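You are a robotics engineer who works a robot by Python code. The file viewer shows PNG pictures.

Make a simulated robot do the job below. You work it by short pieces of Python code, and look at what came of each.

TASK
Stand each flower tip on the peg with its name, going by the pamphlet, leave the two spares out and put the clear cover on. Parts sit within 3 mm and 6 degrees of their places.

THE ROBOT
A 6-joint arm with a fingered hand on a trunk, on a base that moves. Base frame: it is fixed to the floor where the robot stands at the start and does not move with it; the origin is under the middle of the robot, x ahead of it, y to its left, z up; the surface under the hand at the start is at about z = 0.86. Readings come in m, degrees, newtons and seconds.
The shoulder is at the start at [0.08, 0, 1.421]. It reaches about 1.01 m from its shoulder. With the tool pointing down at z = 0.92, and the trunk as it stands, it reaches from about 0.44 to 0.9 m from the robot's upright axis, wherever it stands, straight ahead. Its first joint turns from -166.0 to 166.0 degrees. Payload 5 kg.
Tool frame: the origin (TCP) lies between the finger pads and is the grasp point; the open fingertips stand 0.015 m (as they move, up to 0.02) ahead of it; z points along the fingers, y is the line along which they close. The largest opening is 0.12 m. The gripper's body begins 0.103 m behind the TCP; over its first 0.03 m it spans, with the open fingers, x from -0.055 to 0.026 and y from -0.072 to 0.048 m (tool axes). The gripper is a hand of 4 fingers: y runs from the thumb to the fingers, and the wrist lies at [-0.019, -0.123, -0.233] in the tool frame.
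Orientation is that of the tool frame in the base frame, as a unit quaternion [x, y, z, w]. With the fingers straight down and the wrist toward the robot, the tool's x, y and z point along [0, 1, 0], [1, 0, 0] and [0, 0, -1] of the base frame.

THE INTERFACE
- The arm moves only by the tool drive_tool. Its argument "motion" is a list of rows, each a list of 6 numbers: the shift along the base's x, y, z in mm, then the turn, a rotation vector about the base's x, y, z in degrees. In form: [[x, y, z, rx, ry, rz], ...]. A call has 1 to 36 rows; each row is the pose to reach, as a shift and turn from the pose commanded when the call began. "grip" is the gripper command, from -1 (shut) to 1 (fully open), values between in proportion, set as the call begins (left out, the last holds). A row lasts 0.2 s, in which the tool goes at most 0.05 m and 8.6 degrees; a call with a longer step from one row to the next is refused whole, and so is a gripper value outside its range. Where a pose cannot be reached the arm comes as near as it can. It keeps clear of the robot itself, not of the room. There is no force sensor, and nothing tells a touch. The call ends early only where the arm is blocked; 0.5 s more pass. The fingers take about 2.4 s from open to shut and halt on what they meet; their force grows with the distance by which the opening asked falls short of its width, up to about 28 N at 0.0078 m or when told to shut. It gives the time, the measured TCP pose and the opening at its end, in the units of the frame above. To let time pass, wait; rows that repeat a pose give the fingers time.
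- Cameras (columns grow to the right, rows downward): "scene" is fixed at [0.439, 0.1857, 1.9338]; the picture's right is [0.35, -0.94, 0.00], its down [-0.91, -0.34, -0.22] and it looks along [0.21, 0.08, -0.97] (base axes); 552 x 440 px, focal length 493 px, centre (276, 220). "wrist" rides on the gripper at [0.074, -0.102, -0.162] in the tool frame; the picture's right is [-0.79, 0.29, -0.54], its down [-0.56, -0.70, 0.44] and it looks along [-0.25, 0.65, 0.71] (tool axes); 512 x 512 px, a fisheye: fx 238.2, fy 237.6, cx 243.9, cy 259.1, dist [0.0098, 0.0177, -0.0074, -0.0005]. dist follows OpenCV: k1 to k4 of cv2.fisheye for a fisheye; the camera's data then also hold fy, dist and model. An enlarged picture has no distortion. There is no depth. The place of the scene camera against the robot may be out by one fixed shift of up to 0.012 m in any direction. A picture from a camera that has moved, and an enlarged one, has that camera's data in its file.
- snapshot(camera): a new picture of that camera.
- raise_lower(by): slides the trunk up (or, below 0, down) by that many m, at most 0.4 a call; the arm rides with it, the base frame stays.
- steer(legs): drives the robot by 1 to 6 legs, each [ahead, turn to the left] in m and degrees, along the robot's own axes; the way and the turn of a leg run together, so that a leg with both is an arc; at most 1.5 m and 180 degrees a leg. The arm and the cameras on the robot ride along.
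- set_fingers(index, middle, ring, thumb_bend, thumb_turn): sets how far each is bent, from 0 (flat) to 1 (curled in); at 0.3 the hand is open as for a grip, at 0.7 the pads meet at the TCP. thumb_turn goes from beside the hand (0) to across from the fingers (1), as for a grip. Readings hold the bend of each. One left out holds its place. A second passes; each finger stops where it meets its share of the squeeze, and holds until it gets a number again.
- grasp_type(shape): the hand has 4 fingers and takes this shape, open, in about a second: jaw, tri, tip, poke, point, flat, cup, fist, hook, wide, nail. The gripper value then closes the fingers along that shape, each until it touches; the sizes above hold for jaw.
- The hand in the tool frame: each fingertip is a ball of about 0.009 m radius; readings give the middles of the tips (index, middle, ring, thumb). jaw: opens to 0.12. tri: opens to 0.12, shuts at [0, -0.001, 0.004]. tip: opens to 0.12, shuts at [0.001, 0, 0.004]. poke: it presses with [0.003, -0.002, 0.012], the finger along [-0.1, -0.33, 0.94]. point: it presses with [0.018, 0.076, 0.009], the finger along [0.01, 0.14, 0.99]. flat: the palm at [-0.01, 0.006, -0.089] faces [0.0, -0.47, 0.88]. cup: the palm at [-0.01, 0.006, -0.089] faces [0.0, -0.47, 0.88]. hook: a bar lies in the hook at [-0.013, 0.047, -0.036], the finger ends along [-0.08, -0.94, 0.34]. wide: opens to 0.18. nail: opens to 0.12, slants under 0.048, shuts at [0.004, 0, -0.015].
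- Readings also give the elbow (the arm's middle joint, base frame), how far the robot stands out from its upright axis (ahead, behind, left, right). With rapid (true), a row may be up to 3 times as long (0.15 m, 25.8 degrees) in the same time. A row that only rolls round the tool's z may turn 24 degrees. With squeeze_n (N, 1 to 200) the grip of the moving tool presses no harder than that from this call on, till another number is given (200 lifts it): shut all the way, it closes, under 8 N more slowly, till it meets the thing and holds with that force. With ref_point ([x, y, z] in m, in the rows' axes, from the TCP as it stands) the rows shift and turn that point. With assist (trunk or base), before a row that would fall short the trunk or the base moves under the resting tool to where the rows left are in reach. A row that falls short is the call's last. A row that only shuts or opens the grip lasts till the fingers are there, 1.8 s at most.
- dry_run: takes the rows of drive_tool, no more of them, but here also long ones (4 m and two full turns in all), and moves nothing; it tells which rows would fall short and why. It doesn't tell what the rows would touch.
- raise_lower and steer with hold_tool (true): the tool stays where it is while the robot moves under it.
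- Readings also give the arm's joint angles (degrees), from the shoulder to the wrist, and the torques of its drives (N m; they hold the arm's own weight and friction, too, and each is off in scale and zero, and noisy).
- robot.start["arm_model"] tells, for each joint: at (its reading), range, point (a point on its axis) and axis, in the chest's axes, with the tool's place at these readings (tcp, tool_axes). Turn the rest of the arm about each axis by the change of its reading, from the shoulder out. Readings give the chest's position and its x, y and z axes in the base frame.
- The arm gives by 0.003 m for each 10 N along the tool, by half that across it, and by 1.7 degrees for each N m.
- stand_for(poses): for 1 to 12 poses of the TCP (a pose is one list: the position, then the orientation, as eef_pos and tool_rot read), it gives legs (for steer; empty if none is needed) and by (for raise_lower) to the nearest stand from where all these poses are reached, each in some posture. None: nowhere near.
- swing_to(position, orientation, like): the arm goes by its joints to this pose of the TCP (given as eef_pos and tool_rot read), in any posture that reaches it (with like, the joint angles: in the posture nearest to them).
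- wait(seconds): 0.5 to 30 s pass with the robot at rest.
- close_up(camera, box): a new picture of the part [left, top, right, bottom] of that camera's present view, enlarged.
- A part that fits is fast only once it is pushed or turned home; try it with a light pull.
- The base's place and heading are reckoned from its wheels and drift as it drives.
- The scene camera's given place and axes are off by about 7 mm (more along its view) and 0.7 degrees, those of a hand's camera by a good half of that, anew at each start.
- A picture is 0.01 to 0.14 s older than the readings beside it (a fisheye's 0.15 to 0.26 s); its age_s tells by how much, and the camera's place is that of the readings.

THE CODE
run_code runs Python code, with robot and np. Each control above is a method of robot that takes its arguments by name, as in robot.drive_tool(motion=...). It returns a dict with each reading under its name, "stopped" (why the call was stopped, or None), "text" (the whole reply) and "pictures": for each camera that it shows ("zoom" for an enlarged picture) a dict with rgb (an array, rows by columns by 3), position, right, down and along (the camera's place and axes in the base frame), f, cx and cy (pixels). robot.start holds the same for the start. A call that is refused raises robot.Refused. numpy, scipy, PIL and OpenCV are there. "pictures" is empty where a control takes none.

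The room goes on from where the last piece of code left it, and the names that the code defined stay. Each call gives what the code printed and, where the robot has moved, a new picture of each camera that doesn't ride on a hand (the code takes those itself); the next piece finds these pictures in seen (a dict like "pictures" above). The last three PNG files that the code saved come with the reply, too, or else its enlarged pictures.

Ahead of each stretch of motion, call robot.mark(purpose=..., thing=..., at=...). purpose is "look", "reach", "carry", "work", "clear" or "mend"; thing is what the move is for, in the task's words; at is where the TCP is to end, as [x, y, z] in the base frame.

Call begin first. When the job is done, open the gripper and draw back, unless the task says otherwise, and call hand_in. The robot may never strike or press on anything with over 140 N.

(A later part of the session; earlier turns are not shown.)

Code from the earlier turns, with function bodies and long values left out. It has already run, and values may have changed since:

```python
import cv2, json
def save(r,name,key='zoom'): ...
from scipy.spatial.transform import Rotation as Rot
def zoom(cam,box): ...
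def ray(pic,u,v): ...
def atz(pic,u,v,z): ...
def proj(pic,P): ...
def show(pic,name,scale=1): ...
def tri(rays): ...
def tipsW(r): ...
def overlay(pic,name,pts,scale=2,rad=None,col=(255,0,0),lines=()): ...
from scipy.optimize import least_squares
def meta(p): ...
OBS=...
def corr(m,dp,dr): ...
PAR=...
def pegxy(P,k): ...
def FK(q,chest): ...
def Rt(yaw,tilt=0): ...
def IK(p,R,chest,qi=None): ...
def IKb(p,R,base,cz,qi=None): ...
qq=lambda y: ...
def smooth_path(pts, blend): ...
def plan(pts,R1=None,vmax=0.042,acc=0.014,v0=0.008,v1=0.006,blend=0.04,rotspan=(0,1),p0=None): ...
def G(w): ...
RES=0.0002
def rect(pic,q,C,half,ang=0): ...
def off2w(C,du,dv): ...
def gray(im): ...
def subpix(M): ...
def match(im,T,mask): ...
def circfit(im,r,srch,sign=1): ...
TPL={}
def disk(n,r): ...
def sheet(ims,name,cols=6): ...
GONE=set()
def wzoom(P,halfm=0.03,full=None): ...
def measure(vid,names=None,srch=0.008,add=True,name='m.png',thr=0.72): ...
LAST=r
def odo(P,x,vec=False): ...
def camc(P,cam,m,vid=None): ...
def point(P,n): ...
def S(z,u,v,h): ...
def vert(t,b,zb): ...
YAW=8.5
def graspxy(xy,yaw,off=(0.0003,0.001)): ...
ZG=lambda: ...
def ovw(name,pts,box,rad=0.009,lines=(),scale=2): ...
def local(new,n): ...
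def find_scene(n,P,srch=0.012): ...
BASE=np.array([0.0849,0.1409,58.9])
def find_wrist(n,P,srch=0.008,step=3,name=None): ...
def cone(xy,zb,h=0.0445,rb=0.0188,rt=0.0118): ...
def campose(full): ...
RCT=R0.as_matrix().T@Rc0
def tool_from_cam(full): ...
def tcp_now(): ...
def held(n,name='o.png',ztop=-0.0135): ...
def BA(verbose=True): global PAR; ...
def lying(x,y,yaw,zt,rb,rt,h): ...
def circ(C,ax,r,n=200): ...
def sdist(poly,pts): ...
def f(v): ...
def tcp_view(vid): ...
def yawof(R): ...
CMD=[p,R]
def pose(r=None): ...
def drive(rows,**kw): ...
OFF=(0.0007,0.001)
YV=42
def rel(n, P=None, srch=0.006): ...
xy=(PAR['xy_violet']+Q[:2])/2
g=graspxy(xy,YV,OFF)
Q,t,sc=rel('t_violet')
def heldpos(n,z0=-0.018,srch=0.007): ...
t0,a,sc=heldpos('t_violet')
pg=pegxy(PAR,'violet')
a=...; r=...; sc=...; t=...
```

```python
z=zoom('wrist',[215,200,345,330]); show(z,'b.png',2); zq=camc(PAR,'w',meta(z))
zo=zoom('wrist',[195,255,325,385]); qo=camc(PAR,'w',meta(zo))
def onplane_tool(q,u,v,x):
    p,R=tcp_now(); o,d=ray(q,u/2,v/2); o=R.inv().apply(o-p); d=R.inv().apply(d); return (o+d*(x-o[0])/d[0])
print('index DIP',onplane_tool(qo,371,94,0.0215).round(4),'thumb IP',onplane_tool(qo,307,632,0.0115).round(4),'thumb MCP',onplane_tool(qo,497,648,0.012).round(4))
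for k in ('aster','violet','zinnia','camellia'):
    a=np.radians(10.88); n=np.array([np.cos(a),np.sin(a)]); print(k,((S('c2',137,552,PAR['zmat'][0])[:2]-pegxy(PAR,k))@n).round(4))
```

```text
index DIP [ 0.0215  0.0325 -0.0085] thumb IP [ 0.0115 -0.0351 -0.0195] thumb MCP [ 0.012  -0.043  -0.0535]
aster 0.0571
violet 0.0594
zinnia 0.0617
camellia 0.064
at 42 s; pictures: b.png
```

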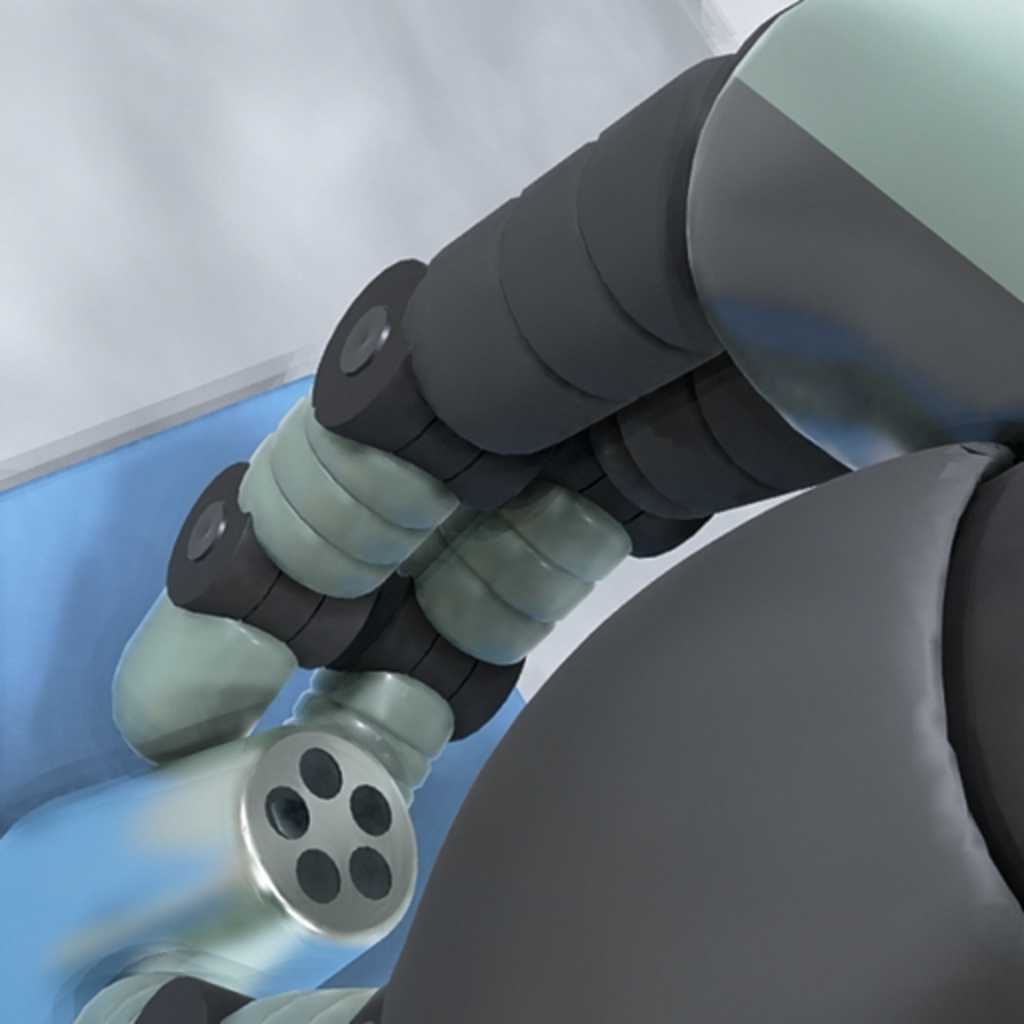

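```python
HOFF=(0.0006,0.0005)
g=graspxy(pg,YAW,HOFF); p,R=pose()
r=drive(plan([[p[0],p[1],0.99],[*g,0.99],[*g,0.959]],Rt(YAW),blend=[0.03,0.025],vmax=0.036,acc=0.01,rotspan=(0.15,0.85)))
t,a,sc=heldpos('t_violet'); print((t*1000).round(2),a,sc); ovw('o.png',[],[185,255,335,405])
GONE.add('t_violet')
def pnp(new,prior=(0.002,0.25)):
    # true pose of the hand from the known features in this wrist view
    def f(e):
        r=[]
        for o in new:
            q=corr(camc(PAR,'w',o[1]),e[:3],e[3:]); r.append((proj(q,point(PAR,o[2]))[0]-o[3:5])/o[5])
        return np.r_[np.concatenate(r),e[:3]/prior[0],e[3:]/np.radians(prior[1])]
    s=least_squares(f,np.zeros(6),x_scale=0.001,loss='soft_l1',f_scale=2.5); vid=new[0][6]; PAR['v%s'%vid]=s.x; p,R=tcp_view(vid)
    if not any(o[6]==vid and o[0]=='w' for o in OBS): del PAR['v%s'%vid]
    print('pnp',p.round(4),'minus cmd',((p-CMD[0])*1000).round(1),yawof(R),'n',len(new),'cost',round(s.cost,1)); return p,R
new=measure(8); pnp(new)
```

```text
rows 11 t 44.9 pos [0.5844, 0.4455, 0.9598] rot [-0.24 -0.24  8.35] w 0.0221 stopped None chest z 1.4198
   cmd [0.5833 0.4444 0.959 ] read-cmd [1.1 1.1 0.8]
[  0.42   0.8  -18.  ] 36 0.8538827896118164
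t_primrose(0.4,1.6;0.97) t_hyacinth(0.3,1.4;0.95) L_lotus(0.3,2.1;0.97) L_aster(0.4,2.0;0.97) L_zinnia(0.4,1.7;0.96) L_camellia(0.4,1.7;0.96) L_orchid(0.1,2.1;0.97) L_marigold(0.2,2.0;0.95) L_magnolia(0.2,1.8;0.97) L_primrose(0.2,1.7;0.95) L_hyacinth(0.2,1.7;0.96) p_lotus(0.4,2.1;0.80) p_aster(0.4,2.1;0.85) p_orchid(0.3,2.1;0.83) p_marigold(0.2,2.0;0.81) p_magnolia(0.1,1.9;0.82) p_primrose(0.0,2.2;0.72) p_hyacinth(-0.1,1.9;0.79) 
pnp [0.5842 0.4447 0.9595] minus cmd [0.9 0.3 0.5] [-0.26 -0.14  8.45] n 18 cost 3.2
at 45 s; pictures: scene, o.png, m.png
```

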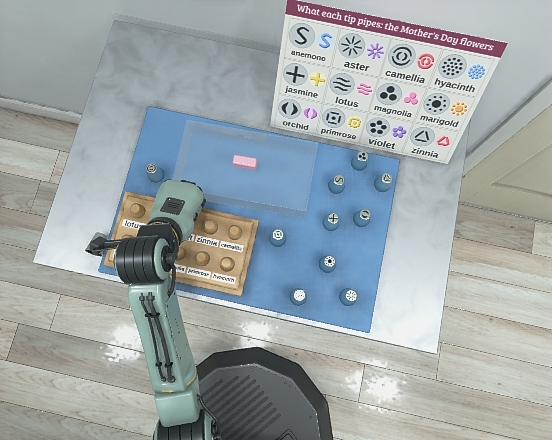

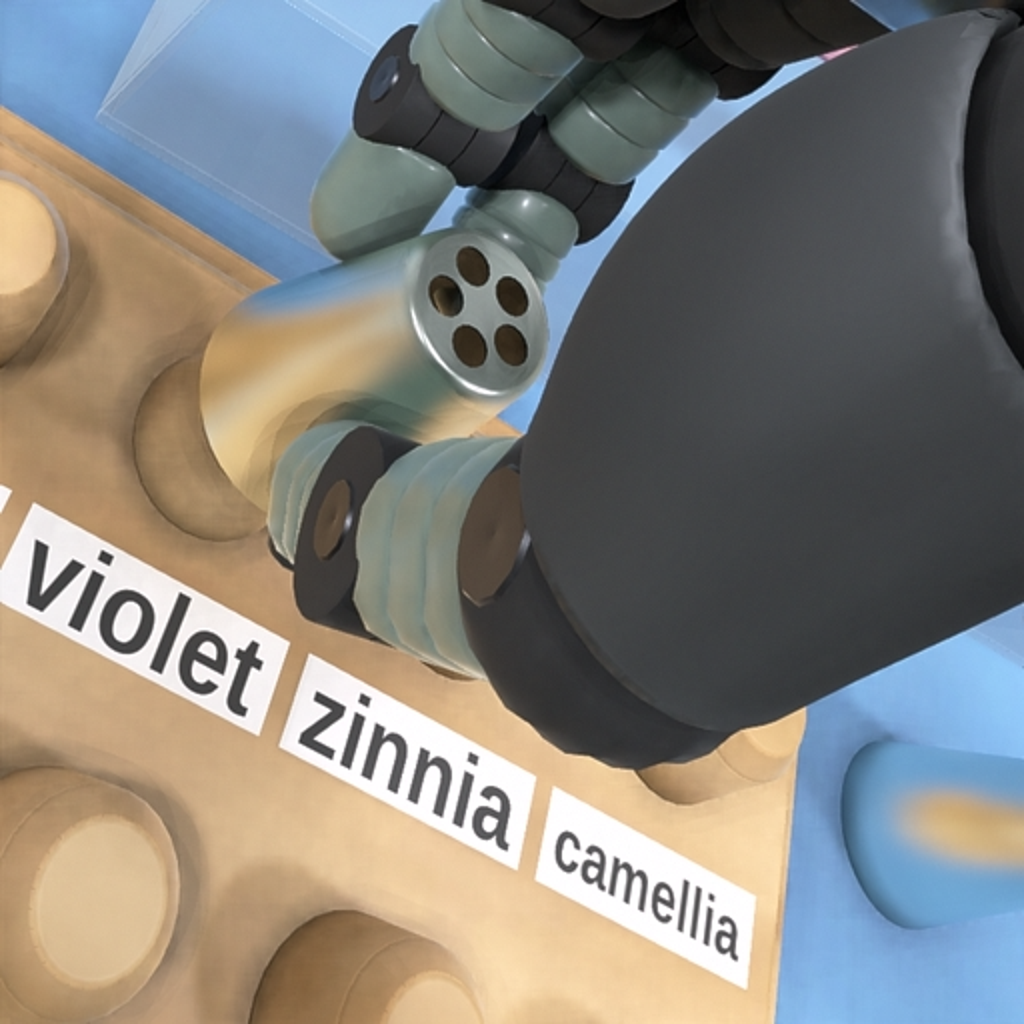

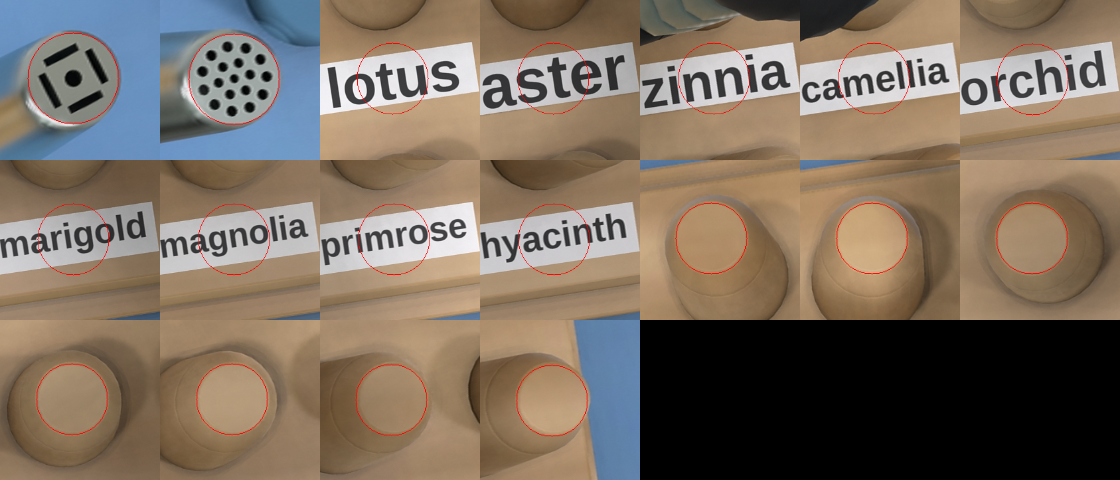

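```python
r=drive(plan([[g[0]-0.0008,g[1]-0.0003,0.945],[g[0]-0.0008,g[1]-0.0003,0.9262]],Rt(YAW),blend=0.005,vmax=0.012,v0=0.006,v1=0.003,acc=0.006))
t,a,sc=heldpos('t_violet'); print((t*1000).round(2),a,sc); ovw('o1.png',[],[185,255,335,405])
robot.mark(purpose='clear',thing='violet tip',at=[*g,0.97])
r=drive([[0]*6],grip=G(0.037))
t,a,sc=heldpos('t_violet'); print((t*1000).round(2),a,sc); ovw('o2.png',[],[185,255,335,405],lines=cone(pg,PAR['zlab'][0],rb=0.0187,rt=0.0113));
```

```text
rows 4 t 46.2 pos [0.5825, 0.4448, 0.928] rot [-0.24 -0.41  8.35] w 0.0216 stopped None chest z 1.4198
   cmd [0.5825 0.4441 0.9262] read-cmd [0.  0.7 1.8]
[ -0.02   0.54 -17.99] 30 0.8091216087341309
rows 1 t 47.6 pos [0.5829, 0.4442, 0.927] rot [-0.24 -0.24  8.35] w 0.036 stopped None chest z 1.4198
   cmd [0.5825 0.4441 0.9262] read-cmd [0.4 0.1 0.8]
[ -0.05   1.44 -17.99] 36 0.8329162001609802
at 48 s; pictures: scene, o1.png, o2.png
```

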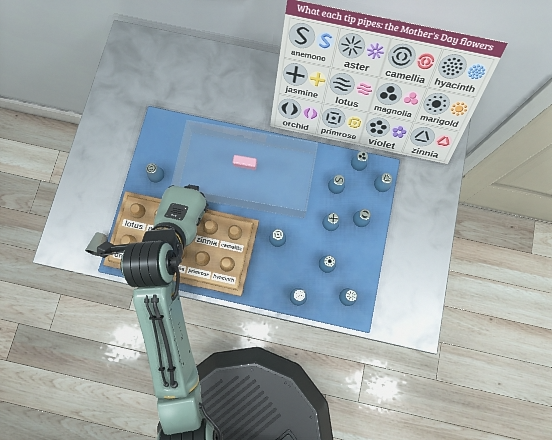

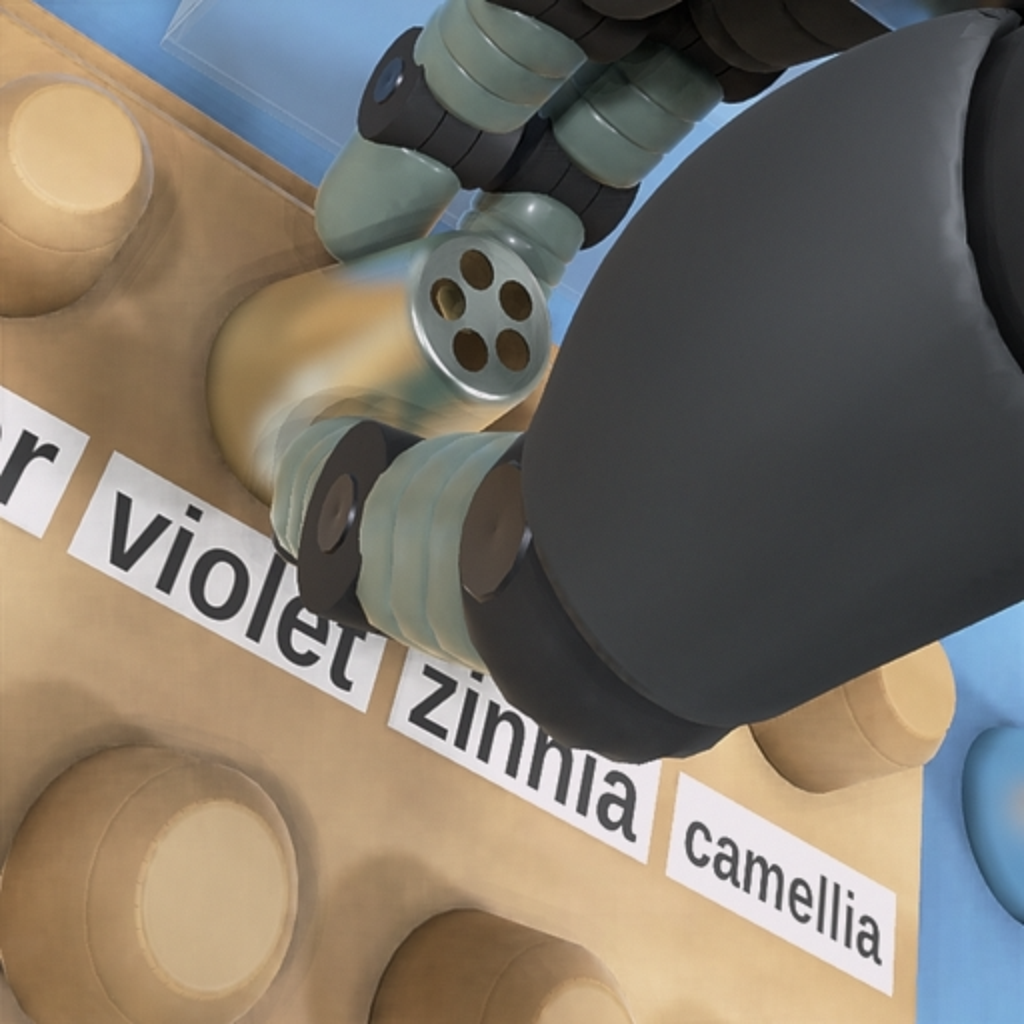

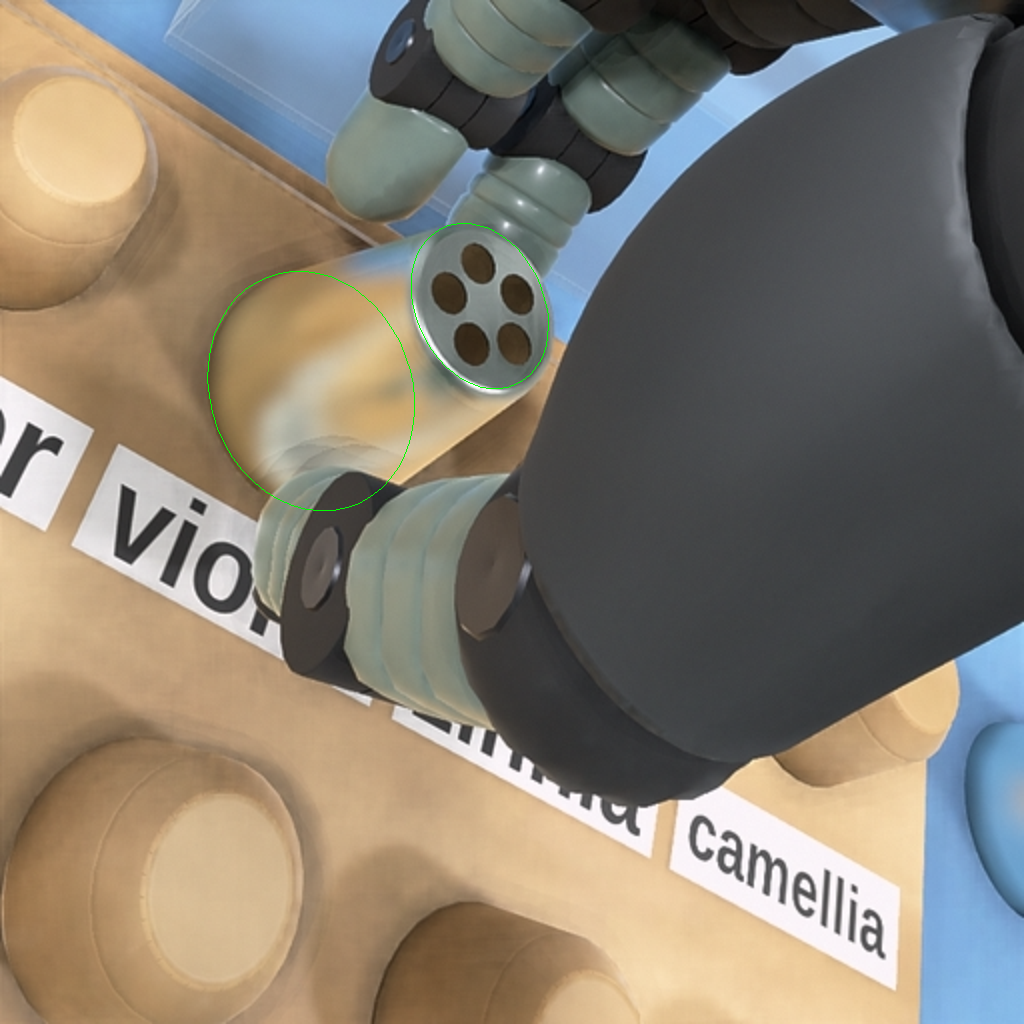

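```python
OBS.extend(new)
NV=[9]
ZGR=0.9005; ZPL=0.9260
def approach(n,yaw,xy=None,zc=0.975,via=None):
    xy=PAR['xy_'+n] if xy is None else np.array(xy); g=graspxy(xy,yaw,OFF); p,R=pose()
    robot.mark(purpose='reach',thing=n+' tip',at=[*g,ZGR])
    pts=[[p[0],p[1],zc]]+(via or [])+[[*g,zc],[*g,0.94]]
    drive(plan(pts,Rt(yaw),blend=[0.02]+[0.05]*len(via or [])+[0.025],rotspan=(0.12,0.85)),grip=G(0.043))
    Q,t,sc=rel('t_'+n,np.r_[xy,0.918]); assert sc>0.75
    return Q[:2]
def descend(n,yaw,xy):
    g=graspxy(xy,yaw,OFF)
    drive(plan([[*g,0.928],[*g,ZGR]],Rt(yaw),blend=0.008,vmax=0.016,v1=0.005))
    Q,t,sc=rel('t_'+n,np.r_[xy,0.918]); return t
def close(n):
    r=drive([[0]*6],grip=G(0.0226),squeeze_n=7); t,a,sc=heldpos('t_'+n); print('held',(t*1000).round(1),a,round(sc,2)); ovw('o1.png',[],[185,255,335,405]); return t,sc
xy0=np.array([0.6637,0.559]); xy=approach('camellia',28,xy0); t=descend('camellia',28,(xy+xy0)/2)
if abs(t[0]-0.0007)<0.0016 and abs(t[1])<0.0035: close('camellia')
```

```text
rows 8 t 49.6 pos [0.6632, 0.5588, 0.9394] rot [-0.33 -0.49 27.9 ] w 0.0413 stopped None chest z 1.4198
   cmd [0.6631 0.5579 0.94  ] read-cmd [ 0.1  0.9 -0.6]
rel t_camellia [ 1.2 -1.6 22. ] ang 177 score 0.89 -> world [0.6613 0.5582 0.918 ]
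rows 4 t 50.9 pos [0.6627, 0.5578, 0.9019] rot [-0.33 -0.49 27.9 ] w 0.0413 stopped None chest z 1.4198
   cmd [0.662  0.5575 0.9005] read-cmd [0.7 0.3 1.4]
rel t_camellia [  0.5   1.5 -17.5] ang 177 score 0.88 -> world [0.663  0.5587 0.918 ]
rows 1 t 52.2 pos [0.663, 0.5578, 0.9022] rot [-0.25 -0.57 27.9 ] w 0.0237 stopped None chest z 1.4198
   cmd [0.662  0.5575 0.9005] read-cmd [1.  0.3 1.7]
held [ -0.2  -1.2 -18. ] 180 0.87
at 52 s; pictures: scene, o1.png
```

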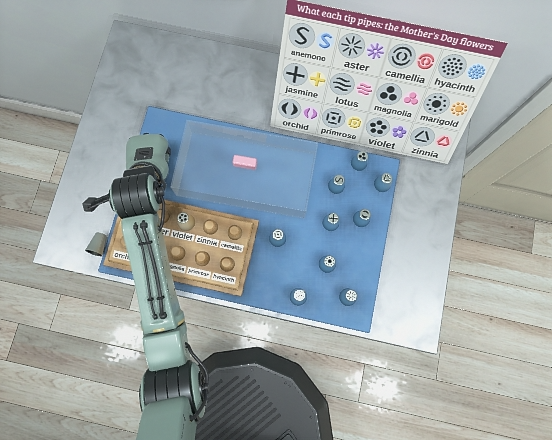

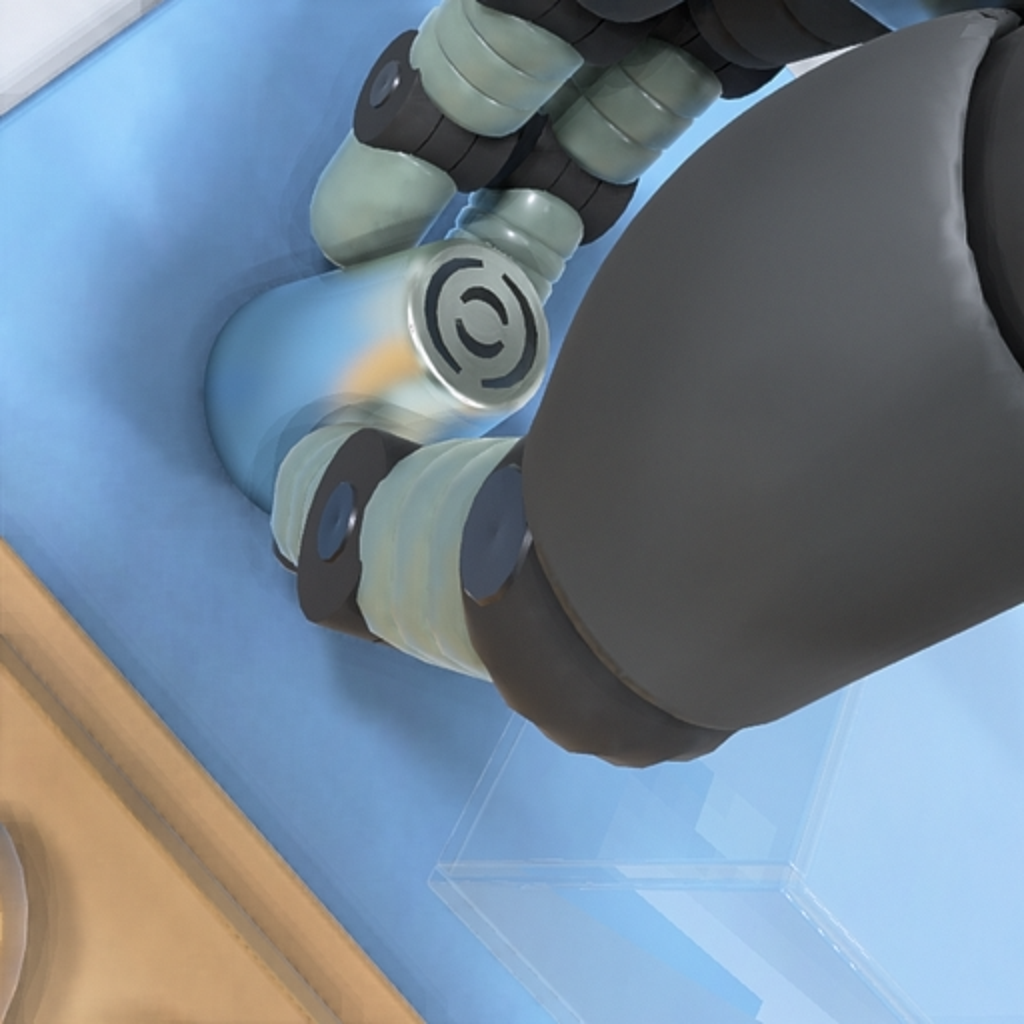

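```python
def carry(n,zc=0.99,via=None,yaw=YAW):
    pg=pegxy(PAR,n); g=graspxy(pg,yaw,HOFF); p,R=pose()
    robot.mark(purpose='carry',thing=n+' tip',at=[*g,ZPL])
    drive(plan([[p[0],p[1],zc]]+(via or [])+[[*g,zc],[*g,0.959]],Rt(yaw),blend=[0.03]+[0.05]*len(via or [])+[0.022],vmax=0.04,acc=0.01,rotspan=(0.15,0.85)))
    GONE.add('t_'+n)
    t,a,sc=heldpos('t_'+n); print('held',(t*1000).round(1),a,round(sc,2)); ovw('o1.png',[],[185,255,335,405])
    vid=NV[0]; NV[0]+=1; new=measure(vid,add=False,name=None,srch=0.005); p,R=pnp(new); OBS.extend(new)
    return t,sc,p,R
def setdown(n,t,p,R,w=0.037,yaw=YAW):
    pg=pegxy(PAR,n); tt=np.array([0.5*(t[0]+HOFF[0]),0.5*(t[1]+HOFF[1]),0.01]); d=pg-(p+R.apply(tt))[:2]; print('correction',(d*1000).round(1)); assert np.abs(d).max()<0.004
    g=CMD[0][:2]+d
    drive(plan([[*g,0.945],[*g,ZPL]],Rt(yaw),blend=0.005,vmax=0.012,v0=0.006,v1=0.003,acc=0.006))
    robot.mark(purpose='clear',thing=n+' tip',at=[*g,0.975])
    drive([[0]*6],grip=G(w))
    t,a,sc=heldpos('t_'+n); print('let go',(t*1000).round(1),a,round(sc,2)); ovw('o2.png',[],[185,255,335,405],lines=cone(pg,PAR['zlab'][0],rb=0.0187,rt=0.0113))
def ok(t,sc): return sc>0.72 and abs(t[0])<0.003 and abs(t[1])<0.0035
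t,sc,p,R=carry('camellia')
if ok(t,sc): setdown('camellia',t,p,R)
```

```text
rows 12 t 55.1 pos [0.5991, 0.338, 0.9595] rot [-0.32  0.    8.6 ] w 0.0241 stopped None chest z 1.4198
   cmd [0.5992 0.3374 0.959 ] read-cmd [-0.1  0.6  0.5]
held [ -0.1  -0.8 -18. ] 162 0.85
t_marigold(2.8,0.3;0.97) t_hyacinth(2.4,0.6;0.96) t_aster(2.6,-0.1;0.97) L_lotus(2.4,0.9;0.97) L_aster(2.4,1.0;0.97) L_zinnia(2.4,1.1;0.96) L_camellia(2.5,1.0;0.96) L_marigold(2.5,1.1;0.94) L_magnolia(2.4,1.1;0.96) L_primrose(2.4,1.1;0.96) L_hyacinth(2.4,1.1;0.96) p_lotus(2.3,0.4;0.67) p_aster(2.1,0.9;0.76) p_zinnia(2.3,1.2;0.86) p_marigold(2.5,1.1;0.83) p_magnolia(2.4,1.2;0.86) p_primrose(2.5,1.3;0.79) p_hyacinth(2.0,1.5;0.80) 
pnp [0.5978 0.3382 0.9592] minus cmd [-1.4  0.8  0.2] [-0.19 -0.07  8.58] n 18 cost 4.9
correction [ 2.  -0.3]
rows 4 t 56.4 pos [0.6018, 0.3393, 0.928] rot [-0.32 -0.16  8.6 ] w 0.0233 stopped None chest z 1.4198
   cmd [0.6012 0.3371 0.926 ] read-cmd [0.6 2.2 2. ]
rows 1 t 57.7 pos [0.6013, 0.3369, 0.9273] rot [-0.32 -0.16  8.6 ] w 0.0359 stopped None chest z 1.4198
   cmd [0.6012 0.3371 0.926 ] read-cmd [ 0.1 -0.2  1.3]
let go [ -0.6  -0.7 -18. ] 162 0.87
at 58 s; pictures: scene, o1.png, o2.png
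```

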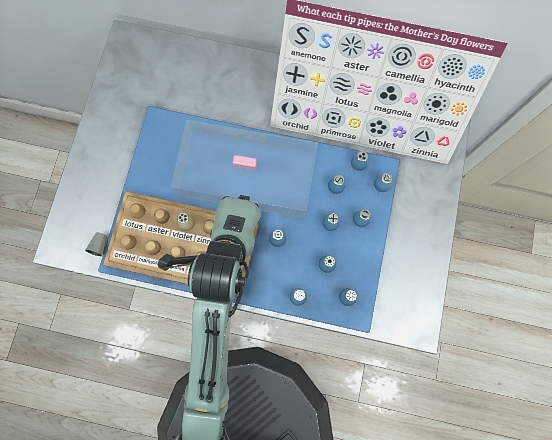

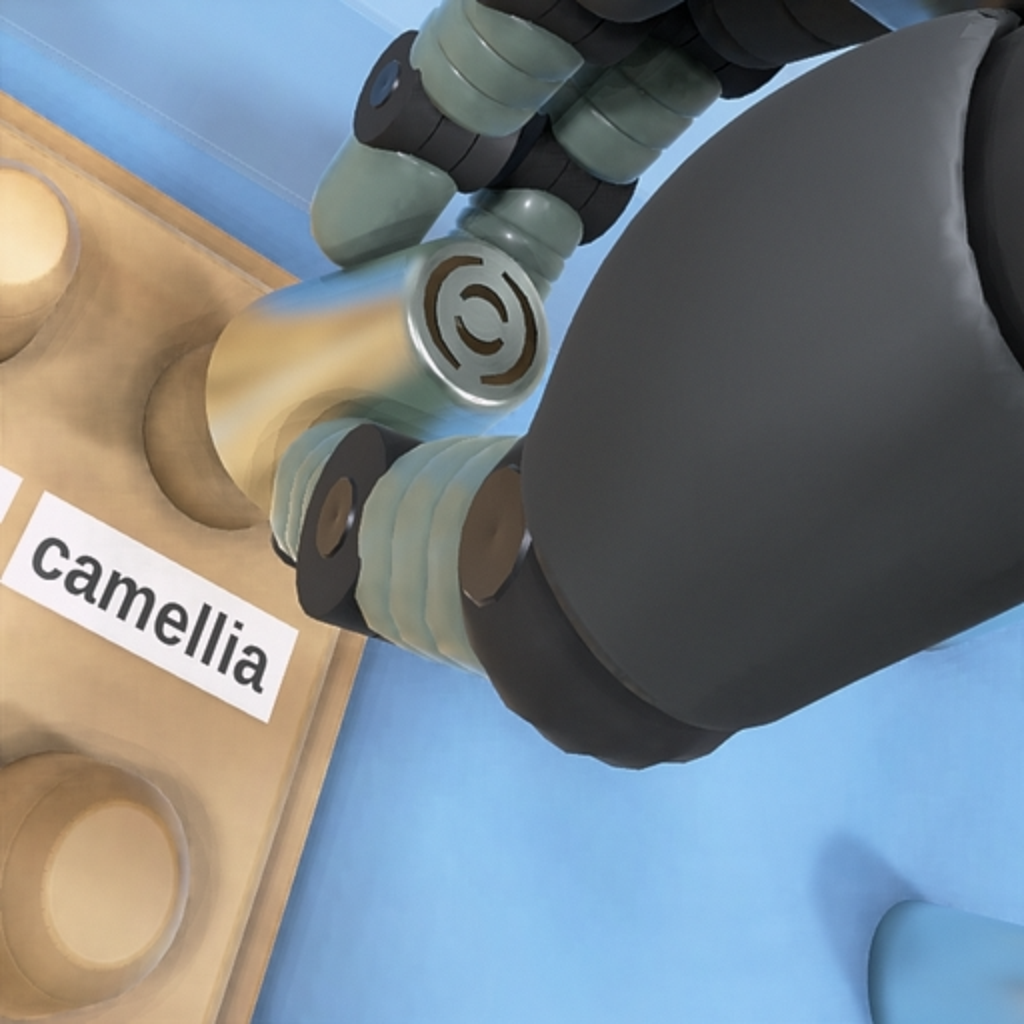

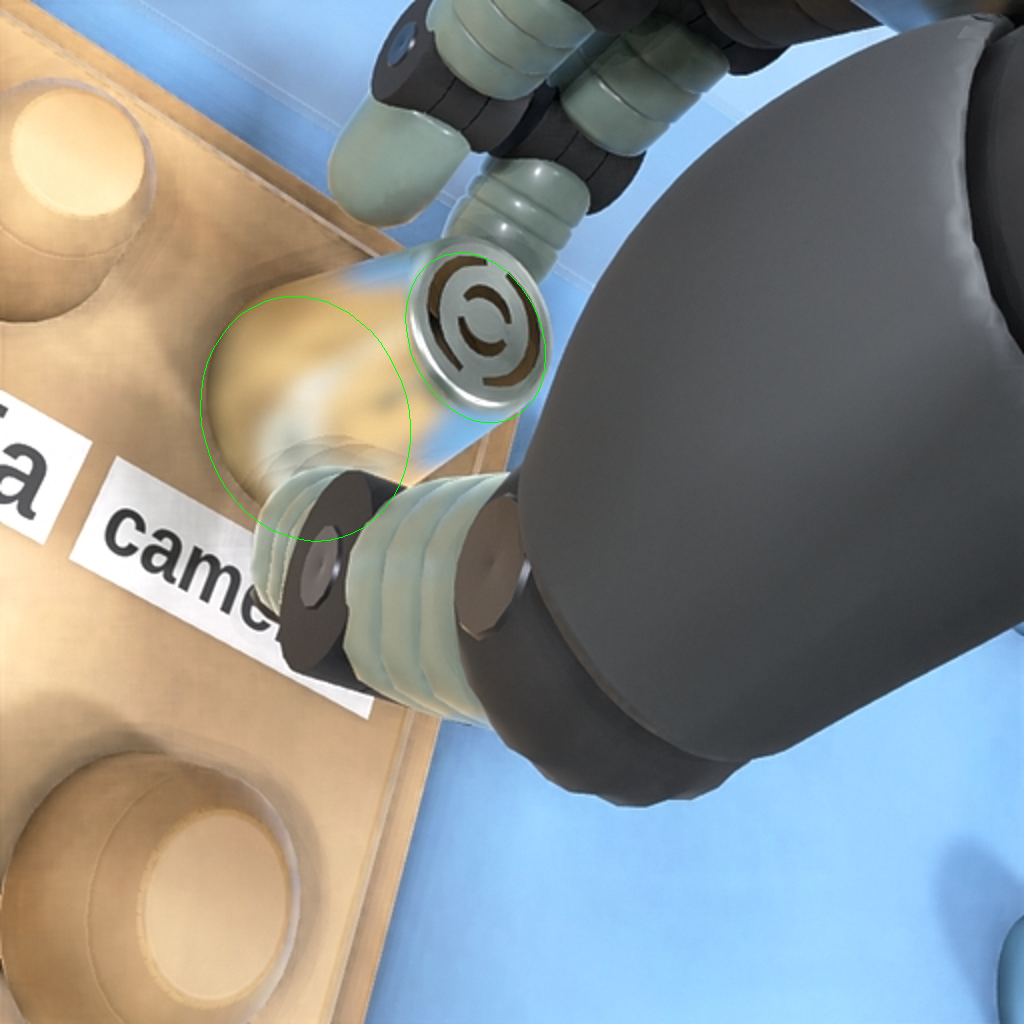

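```python
print('PIP', (lambda o,d:(o+d*(0.022-o[0])/d[0]))(*(lambda o,d:(Rot.from_matrix(np.c_[zq['right'],zq['down'],zq['along']]@RCT.T).inv().apply(o-zq['position'])+np.array([0.074,-0.102,-0.162])+RCT@PAR['w_p'],Rot.from_matrix(np.c_[zq['right'],zq['down'],zq['along']]@RCT.T).inv().apply(d)))(*ray(zq,183,170))).round(4))
sd=BA()
for n,ys in (('primrose',(-62,)),('magnolia',(8,-30,-60)),('zinnia',(8,)),('hyacinth',(8,)),('aster',(8,))):
    for y in ys:
        for z_ in (0.9,0.99):
            q,e=IKb(np.r_[PAR['xy_'+n],z_],Rt(y),BASE,1.42); print(n,y,z_,q.round(0),round(e,4))
```

```text
PIP [ 0.022   0.0473 -0.0356]
cost 48.0 n 194
s_p [-0.0078  0.0038 -0.0056] [2.5 2.1 3.2]
s_r [-0.0004  0.0073 -0.0135] [1.7 2.  3.1]
w_p [-0.0006 -0.0056  0.0091] [0.6 0.7 1.5]
w_r [-0.0033 -0.0066  0.0015] [2.  1.9 2.3]
ztop [0.9191] [1.4]
zmat [0.8751] [1.5]
zpeg [0.9246] [1.4]
zlab [0.9006] [1.4]
board [0.5501 0.4406 0.1486 0.0698 0.0539] [1.2 1.  3.2 0.2 0.2]
xy_lotus [0.7849 0.6149] [1.4 0.8]
xy_violet [0.7247 0.5725] [1.2 0.7]
xy_camellia [0.657  0.5599] [1.2 0.7]
xy_magnolia [0.8571 0.1408] [2.1 1.7]
xy_anemone [0.7869 0.1706] [1.9 1.5]
xy_zinnia [0.8285 0.0752] [2.2 1.8]
xy_jasmine [0.7021 0.1537] [1.8 1.6]
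xy_primrose [0.6266 0.2508] [1.5 1.3]
xy_marigold [0.6125 0.1299] [1.8 1.7]
xy_hyacinth [0.5241 0.164 ] [1.7 1.7]
xy_aster [0.5617 0.0647] [2.  1.9]
xy_orchid [0.7348 0.0933] [2.  1.8]
v0 [ 0.0004 -0.0003  0.0001  0.0019  0.0007 -0.0004] [1.  0.9 1.  1.5 1.5 1.4]
v1 [-0.0002  0.0004 -0.0005 -0.0023  0.0006 -0.0004] [0.9 0.9 0.8 1.5 1.5 1.4]
odo [-0.001   0.0019  0.0023] [1.2 1.1 1.9]
v2 [-0.0009 -0.0012  0.0005 -0.0006  0.001   0.0005] [0.7 0.7 0.6 1.4 1.4 1.2]
v3 [ 0.0009 -0.0005 -0.0011  0.0004 -0.0002 -0.0011] [0.8 0.8 0.8 2.  1.9 1.9]
v5 [-0.0004 -0.0005  0.0005 -0.0002  0.0002  0.0009] [0.8 1.  0.9 2.  2.  2.1]
v6 [-0.0001  0.0005  0.002  -0.0002 -0.0015  0.0005] [0.7 0.7 0.7 1.5 1.5 1.3]
v8 [ 0.0009  0.0005  0.0007 -0.0004  0.0003 -0.0007] [0.6 0.7 0.6 1.4 1.3 1.1]
v9 [-0.0001  0.0011 -0.0012  0.0008 -0.0016  0.001 ] [0.7 0.8 0.7 1.5 1.4 1.2]
primrose -62 0.9 [  41.   12.    0.  102.  -38. -103.   68.] 0.0
primrose -62 0.99 [  41.   17.    0.  111.  -41. -115.   58.] 0.0
magnolia 8 0.9 [ 69.  38.   0.  61.  12. -63. -20.] 0.0
magnolia 8 0.99 [ 69.  40.   0.  72.  11. -76. -17.] 0.0
magnolia -30 0.9 [ 61.  37.   0.  63. -18. -67.  30.] 0.0
magnolia -30 0.99 [ 61.  39.   0.  74. -17. -79.  26.] 0.0
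magnolia -60 0.9 [ 56.  44.   0.  48. -33. -76.  66.] 0.0
magnolia -60 0.99 [ 56.  45.   0.  62. -32. -88.  58.] 0.0
zinnia 8 0.9 [ 75.  35.   0.  65.  16. -67. -26.] 0.0
zinnia 8 0.99 [ 75.  38.   0.  76.  15. -79. -23.] 0.0
hyacinth 8 0.9 [ 75. -10.   0. 127.  14. -83. -22.] 0.0
hyacinth 8 0.99 [  75.   -2.    0.  137.   15. -100.  -17.] 0.0
aster 8 0.9 [ 89.   1.   0. 116.  22. -86. -33.] 0.0
aster 8 0.99 [  89.    7.    0.  126.   22. -101.  -27.] 0.0
at 58 s; pictures: none, as the robot has not moved
```

```python
_drive2=drive
def drive(rows,**kw):
    if len(rows)>4:
        tx=robot.dry_run(motion=rows)['text']
        assert tx.startswith('every row is in reach'),tx
    return _drive2(rows,**kw)
def pick(n,yaw,zc=0.975,via=None):
    xy0=PAR['xy_'+n].copy(); xy=approach(n,yaw,xy0,zc,via); t=descend(n,yaw,(xy+xy0)/2)
    if abs(t[0]-0.0007)<0.0018 and abs(t[1])<0.0035: return close(n)
    print('not closed'); ovw('o1.png',[],[185,255,335,405]); return t,0
t,sc=pick('primrose',-58,zc=0.969)
```

```text
rows 19 t 61.8 pos [0.6265, 0.2518, 0.9412] rot [ -0.25  -0.25 -57.95] w 0.0412 stopped None chest z 1.4198
   cmd [0.6255 0.2513 0.94  ] read-cmd [1.  0.5 1.2]
rel t_primrose [ 1.9  2.2 22. ] ang 180 score 0.56 -> world [0.6283 0.2504 0.918 ]
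Traceback (most recent call last):
  File "code45", line 12, in <module>
    t,sc=pick('primrose',-58,zc=0.969)
         ~~~~^^^^^^^^^^^^^^^^^^^^^^^^^
  File "code45", line 9, in pick
    xy0=PAR['xy_'+n].copy(); xy=approach(n,yaw,xy0,zc,via); t=descend(n,yaw,(xy+xy0)/2)
                                ~~~~~~~~^^^^^^^^^^^^^^^^^^
  File "code42", line 10, in approach
    Q,t,sc=rel('t_'+n,np.r_[xy,0.918]); assert sc>0.75
                                               ^^^^^^^
AssertionError
at 62 s; pictures: scene, 331_zoom.png
```

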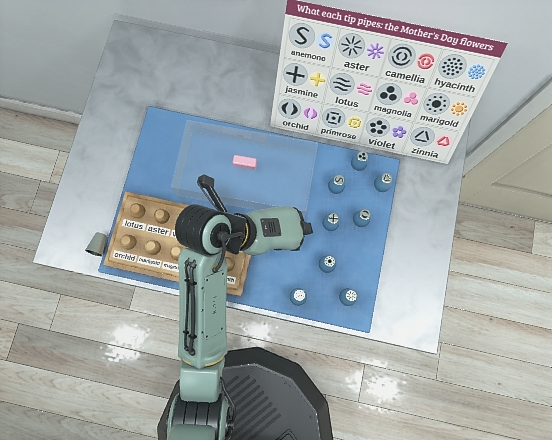

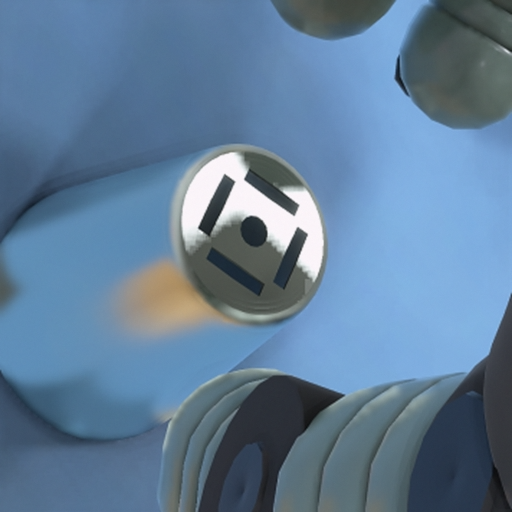

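```python
KER=cv2.getStructuringElement(cv2.MORPH_ELLIPSE,(47,47))
def darkmap(im):
    g=cv2.GaussianBlur(np.log(gray(im)+12),(0,0),0.8); c=cv2.morphologyEx(g,cv2.MORPH_CLOSE,KER); return np.clip((c-g-0.1)/0.45,0,1).astype(np.float32)
def find_wrist(n,P,srch=0.008,step=3,name=None):
    full=robot.snapshot(camera='wrist')['pictures']['wrist']; z=wzoom(P,0.02+srch,full); q=camc(PAR,'w',meta(z))
    T,m=TPL[n]; im=rect(z,q,P,(T.shape[0]//2)*RES+srch+1e-6); best=None; gd=darkmap(im); Td=darkmap(T)
    for a in range(0,360,step):
        M=cv2.getRotationMatrix2D((T.shape[1]//2,T.shape[0]//2),a,1); Tr=cv2.warpAffine(T,M,T.shape[:2],borderMode=cv2.BORDER_REPLICATE); res=match(im,Tr,m)
        Mx=cv2.matchTemplate(gd,cv2.warpAffine(Td,M,T.shape[:2]),cv2.TM_CCOEFF_NORMED,mask=m); Mx[~np.isfinite(Mx)]=0; res=max(res,subpix(Mx),key=lambda x:x[2])
        if best is None or res[2]>best[0][2]: best=(res,a)
    (du,dv,sc),a=best
    return off2w(P,du,dv),a,sc
xy0=PAR['xy_primrose'].copy(); Q,t,sc=rel('t_primrose',np.r_[xy0,0.918])
assert sc>0.65
t=descend('primrose',-58,(Q[:2]+xy0)/2)
if abs(t[0]-0.0007)<0.0018 and abs(t[1])<0.0035: t,sc=close('primrose')
```

```text
rel t_primrose [ 2.   2.3 22. ] ang 270 score 0.79 -> world [0.6284 0.2504 0.918 ]
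rows 4 t 62.8 pos [0.6265, 0.2535, 0.9012] rot [ -0.25  -0.25 -57.95] w 0.0412 stopped None chest z 1.4198
   cmd [0.6264 0.2511 0.9005] read-cmd [0.1 2.4 0.7]
rel t_primrose [  2.8   1.  -17.5] ang 270 score 0.9 -> world [0.6293 0.2518 0.918 ]
at 63 s; pictures: scene, 335_zoom.png, 339_zoom.png
```

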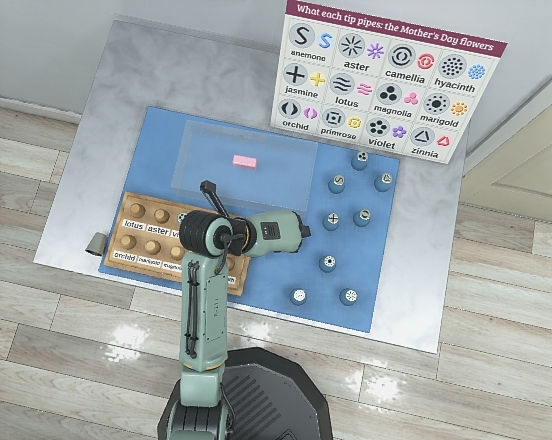

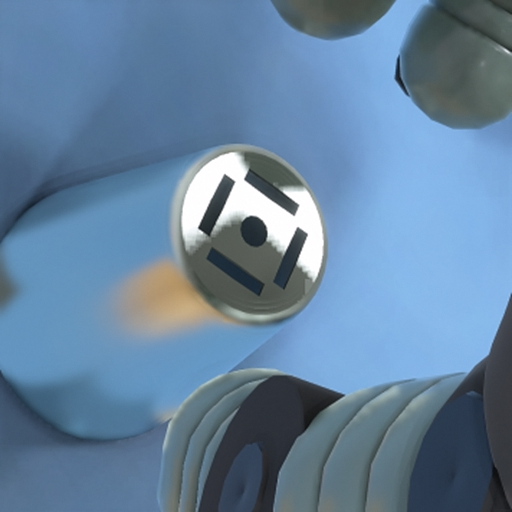

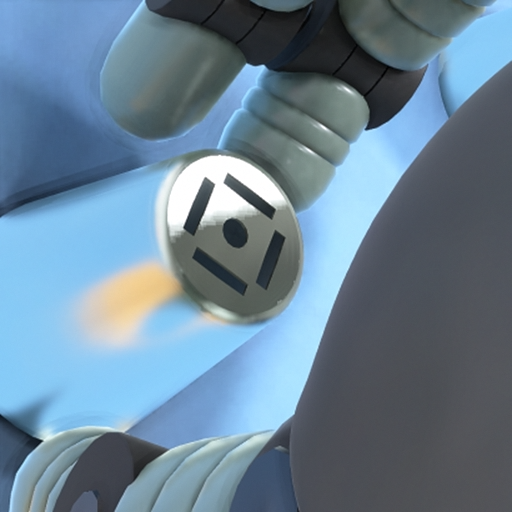

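```python
def close(n,t=None):
    rows=[[0]*6]
    if t is not None and abs(t[0]-0.0005)>0.0013:
        d=CMD[1].apply([t[0]-0.0005,0,0])*1000; d[2]=0; rows=[[*d,0,0,0]]*2
    r=drive(rows,grip=G(0.0226),squeeze_n=7); t,a,sc=heldpos('t_'+n); print('held',(t*1000).round(1),a,round(sc,2)); ovw('o0.png',[],[185,255,335,405]); return t,sc
def pick(n,yaw,zc=0.975,via=None):
    xy0=PAR['xy_'+n].copy(); xy=approach(n,yaw,xy0,zc,via); t=descend(n,yaw,0.7*xy+0.3*xy0)
    if abs(t[0]-0.0007)<0.0035 and abs(t[1])<0.0035: return close(n,t)
    print('not closed'); ovw('o0.png',[],[185,255,335,405]); return t,0
Q,t,sc=rel('t_primrose',np.r_[xy0,0.918])
t,sc=close('primrose',t); print(LAST['t'],LAST['width'])
```

```text
rel t_primrose [  2.7   0.9 -17.5] ang 180 score 0.9 -> world [0.6293 0.2518 0.918 ]
rows 2 t 63.7 pos [0.628, 0.2543, 0.9006] rot [ -0.17  -0.34 -57.95] w 0.0264 stopped None chest z 1.4198
   cmd [0.6283 0.2523 0.9005] read-cmd [-0.3  2.   0.1]
held [ -0.7   1.2 -18. ] 90 0.96
63.7 0.0264
at 64 s; pictures: scene, o0.png
```

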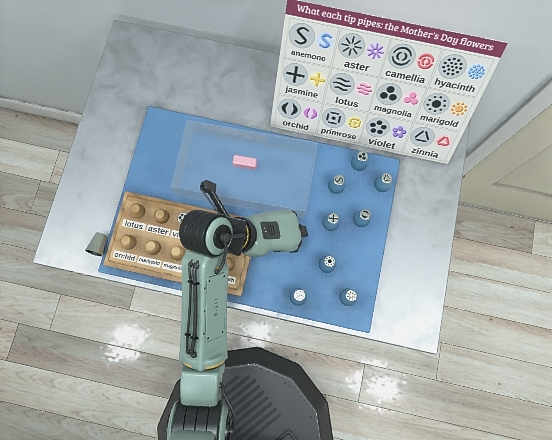

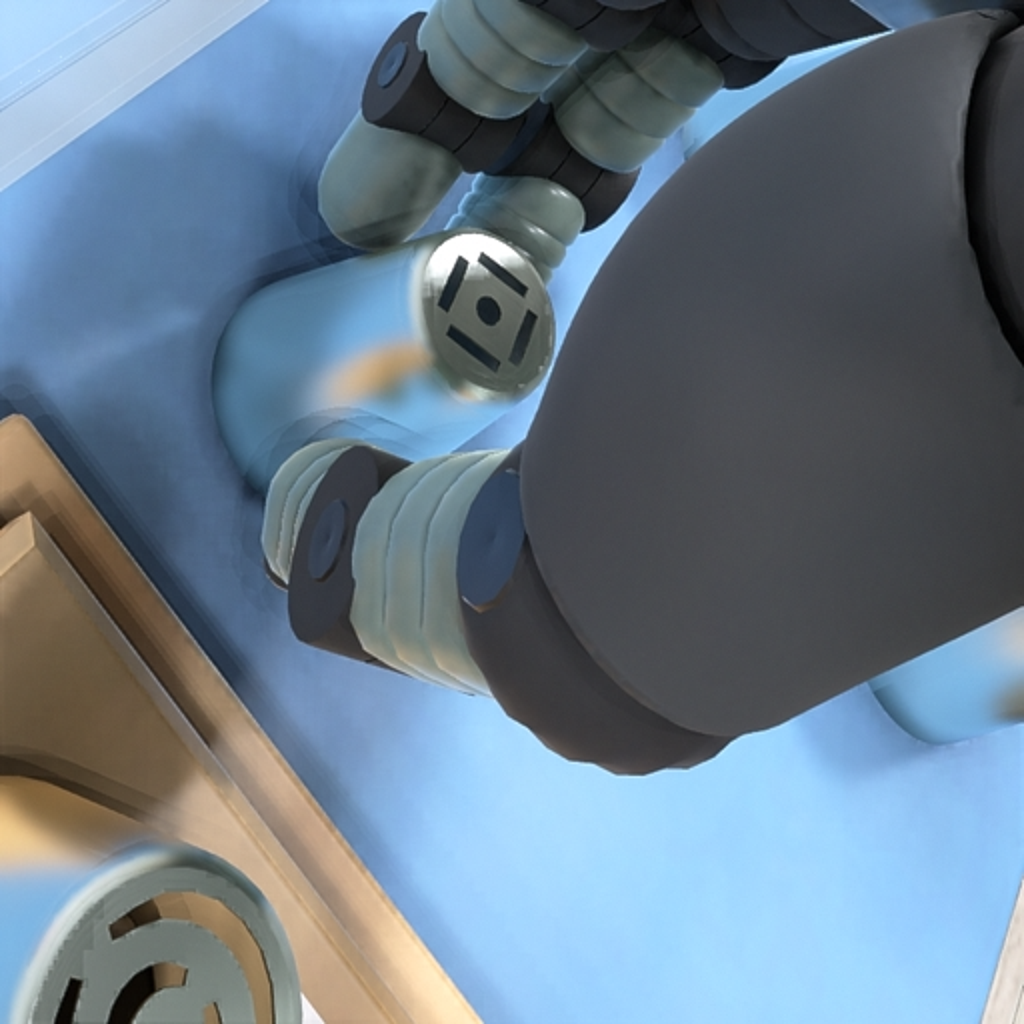

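```python
r=robot.wait(seconds=0.5); t,a,sc=heldpos('t_primrose'); print(r['width'],(t*1000).round(1),sc); ovw('o0.png',[],[185,255,335,405])
if ok(t,sc) and r['width']<0.0255:
    t,sc,p,R=carry('primrose',zc=0.986)
    if ok(t,sc): setdown('primrose',t,p,R,w=0.04)
```

```text
0.0239 [ -0.5   0.7 -18. ] 0.9292970299720764
rows 19 t 68.4 pos [0.523, 0.3822, 0.9585] rot [-0.08 -0.24  8.44] w 0.0218 stopped None chest z 1.4198
   cmd [0.5231 0.3815 0.959 ] read-cmd [-0.1  0.7 -0.5]
held [  0.9  -0.8 -18. ] 330 0.92
t_hyacinth(-0.9,1.4;0.93) L_lotus(-0.6,-0.7;0.96) L_aster(-0.7,-0.4;0.95) L_orchid(-0.3,-0.4;0.94) L_marigold(-0.4,-0.3;0.93) L_magnolia(-0.4,-0.0;0.92) L_primrose(-0.6,0.1;0.94) L_hyacinth(-0.6,0.5;0.91) p_lotus(-0.8,-0.8;0.78) p_aster(-1.2,-0.6;0.77) p_orchid(-0.8,-0.8;0.73) p_marigold(-0.5,-0.4;0.83) p_magnolia(-0.6,-0.0;0.88) 
pnp [0.5229 0.383  0.9596] minus cmd [-0.2  1.5  0.6] [-0.13 -0.18  8.58] n 13 cost 1.2
correction [ 0.9 -1.6]
rows 4 t 69.5 pos [0.5246, 0.3815, 0.9274] rot [-0.08 -0.24  8.44] w 0.0218 stopped None chest z 1.4212
   cmd [0.524  0.3799 0.926 ] read-cmd [0.6 1.6 1.4]
rows 1 t 71.1 pos [0.5237, 0.3807, 0.9276] rot [-0.08 -0.24  8.44] w 0.0357 stopped None chest z 1.4211
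   cmd [0.524  0.3799 0.926 ] read-cmd [-0.3  0.8  1.6]
let go [ -0.2   0.  -18. ] 240 0.96
at 71 s; pictures: scene, o0.png, o1.png, o2.png
```

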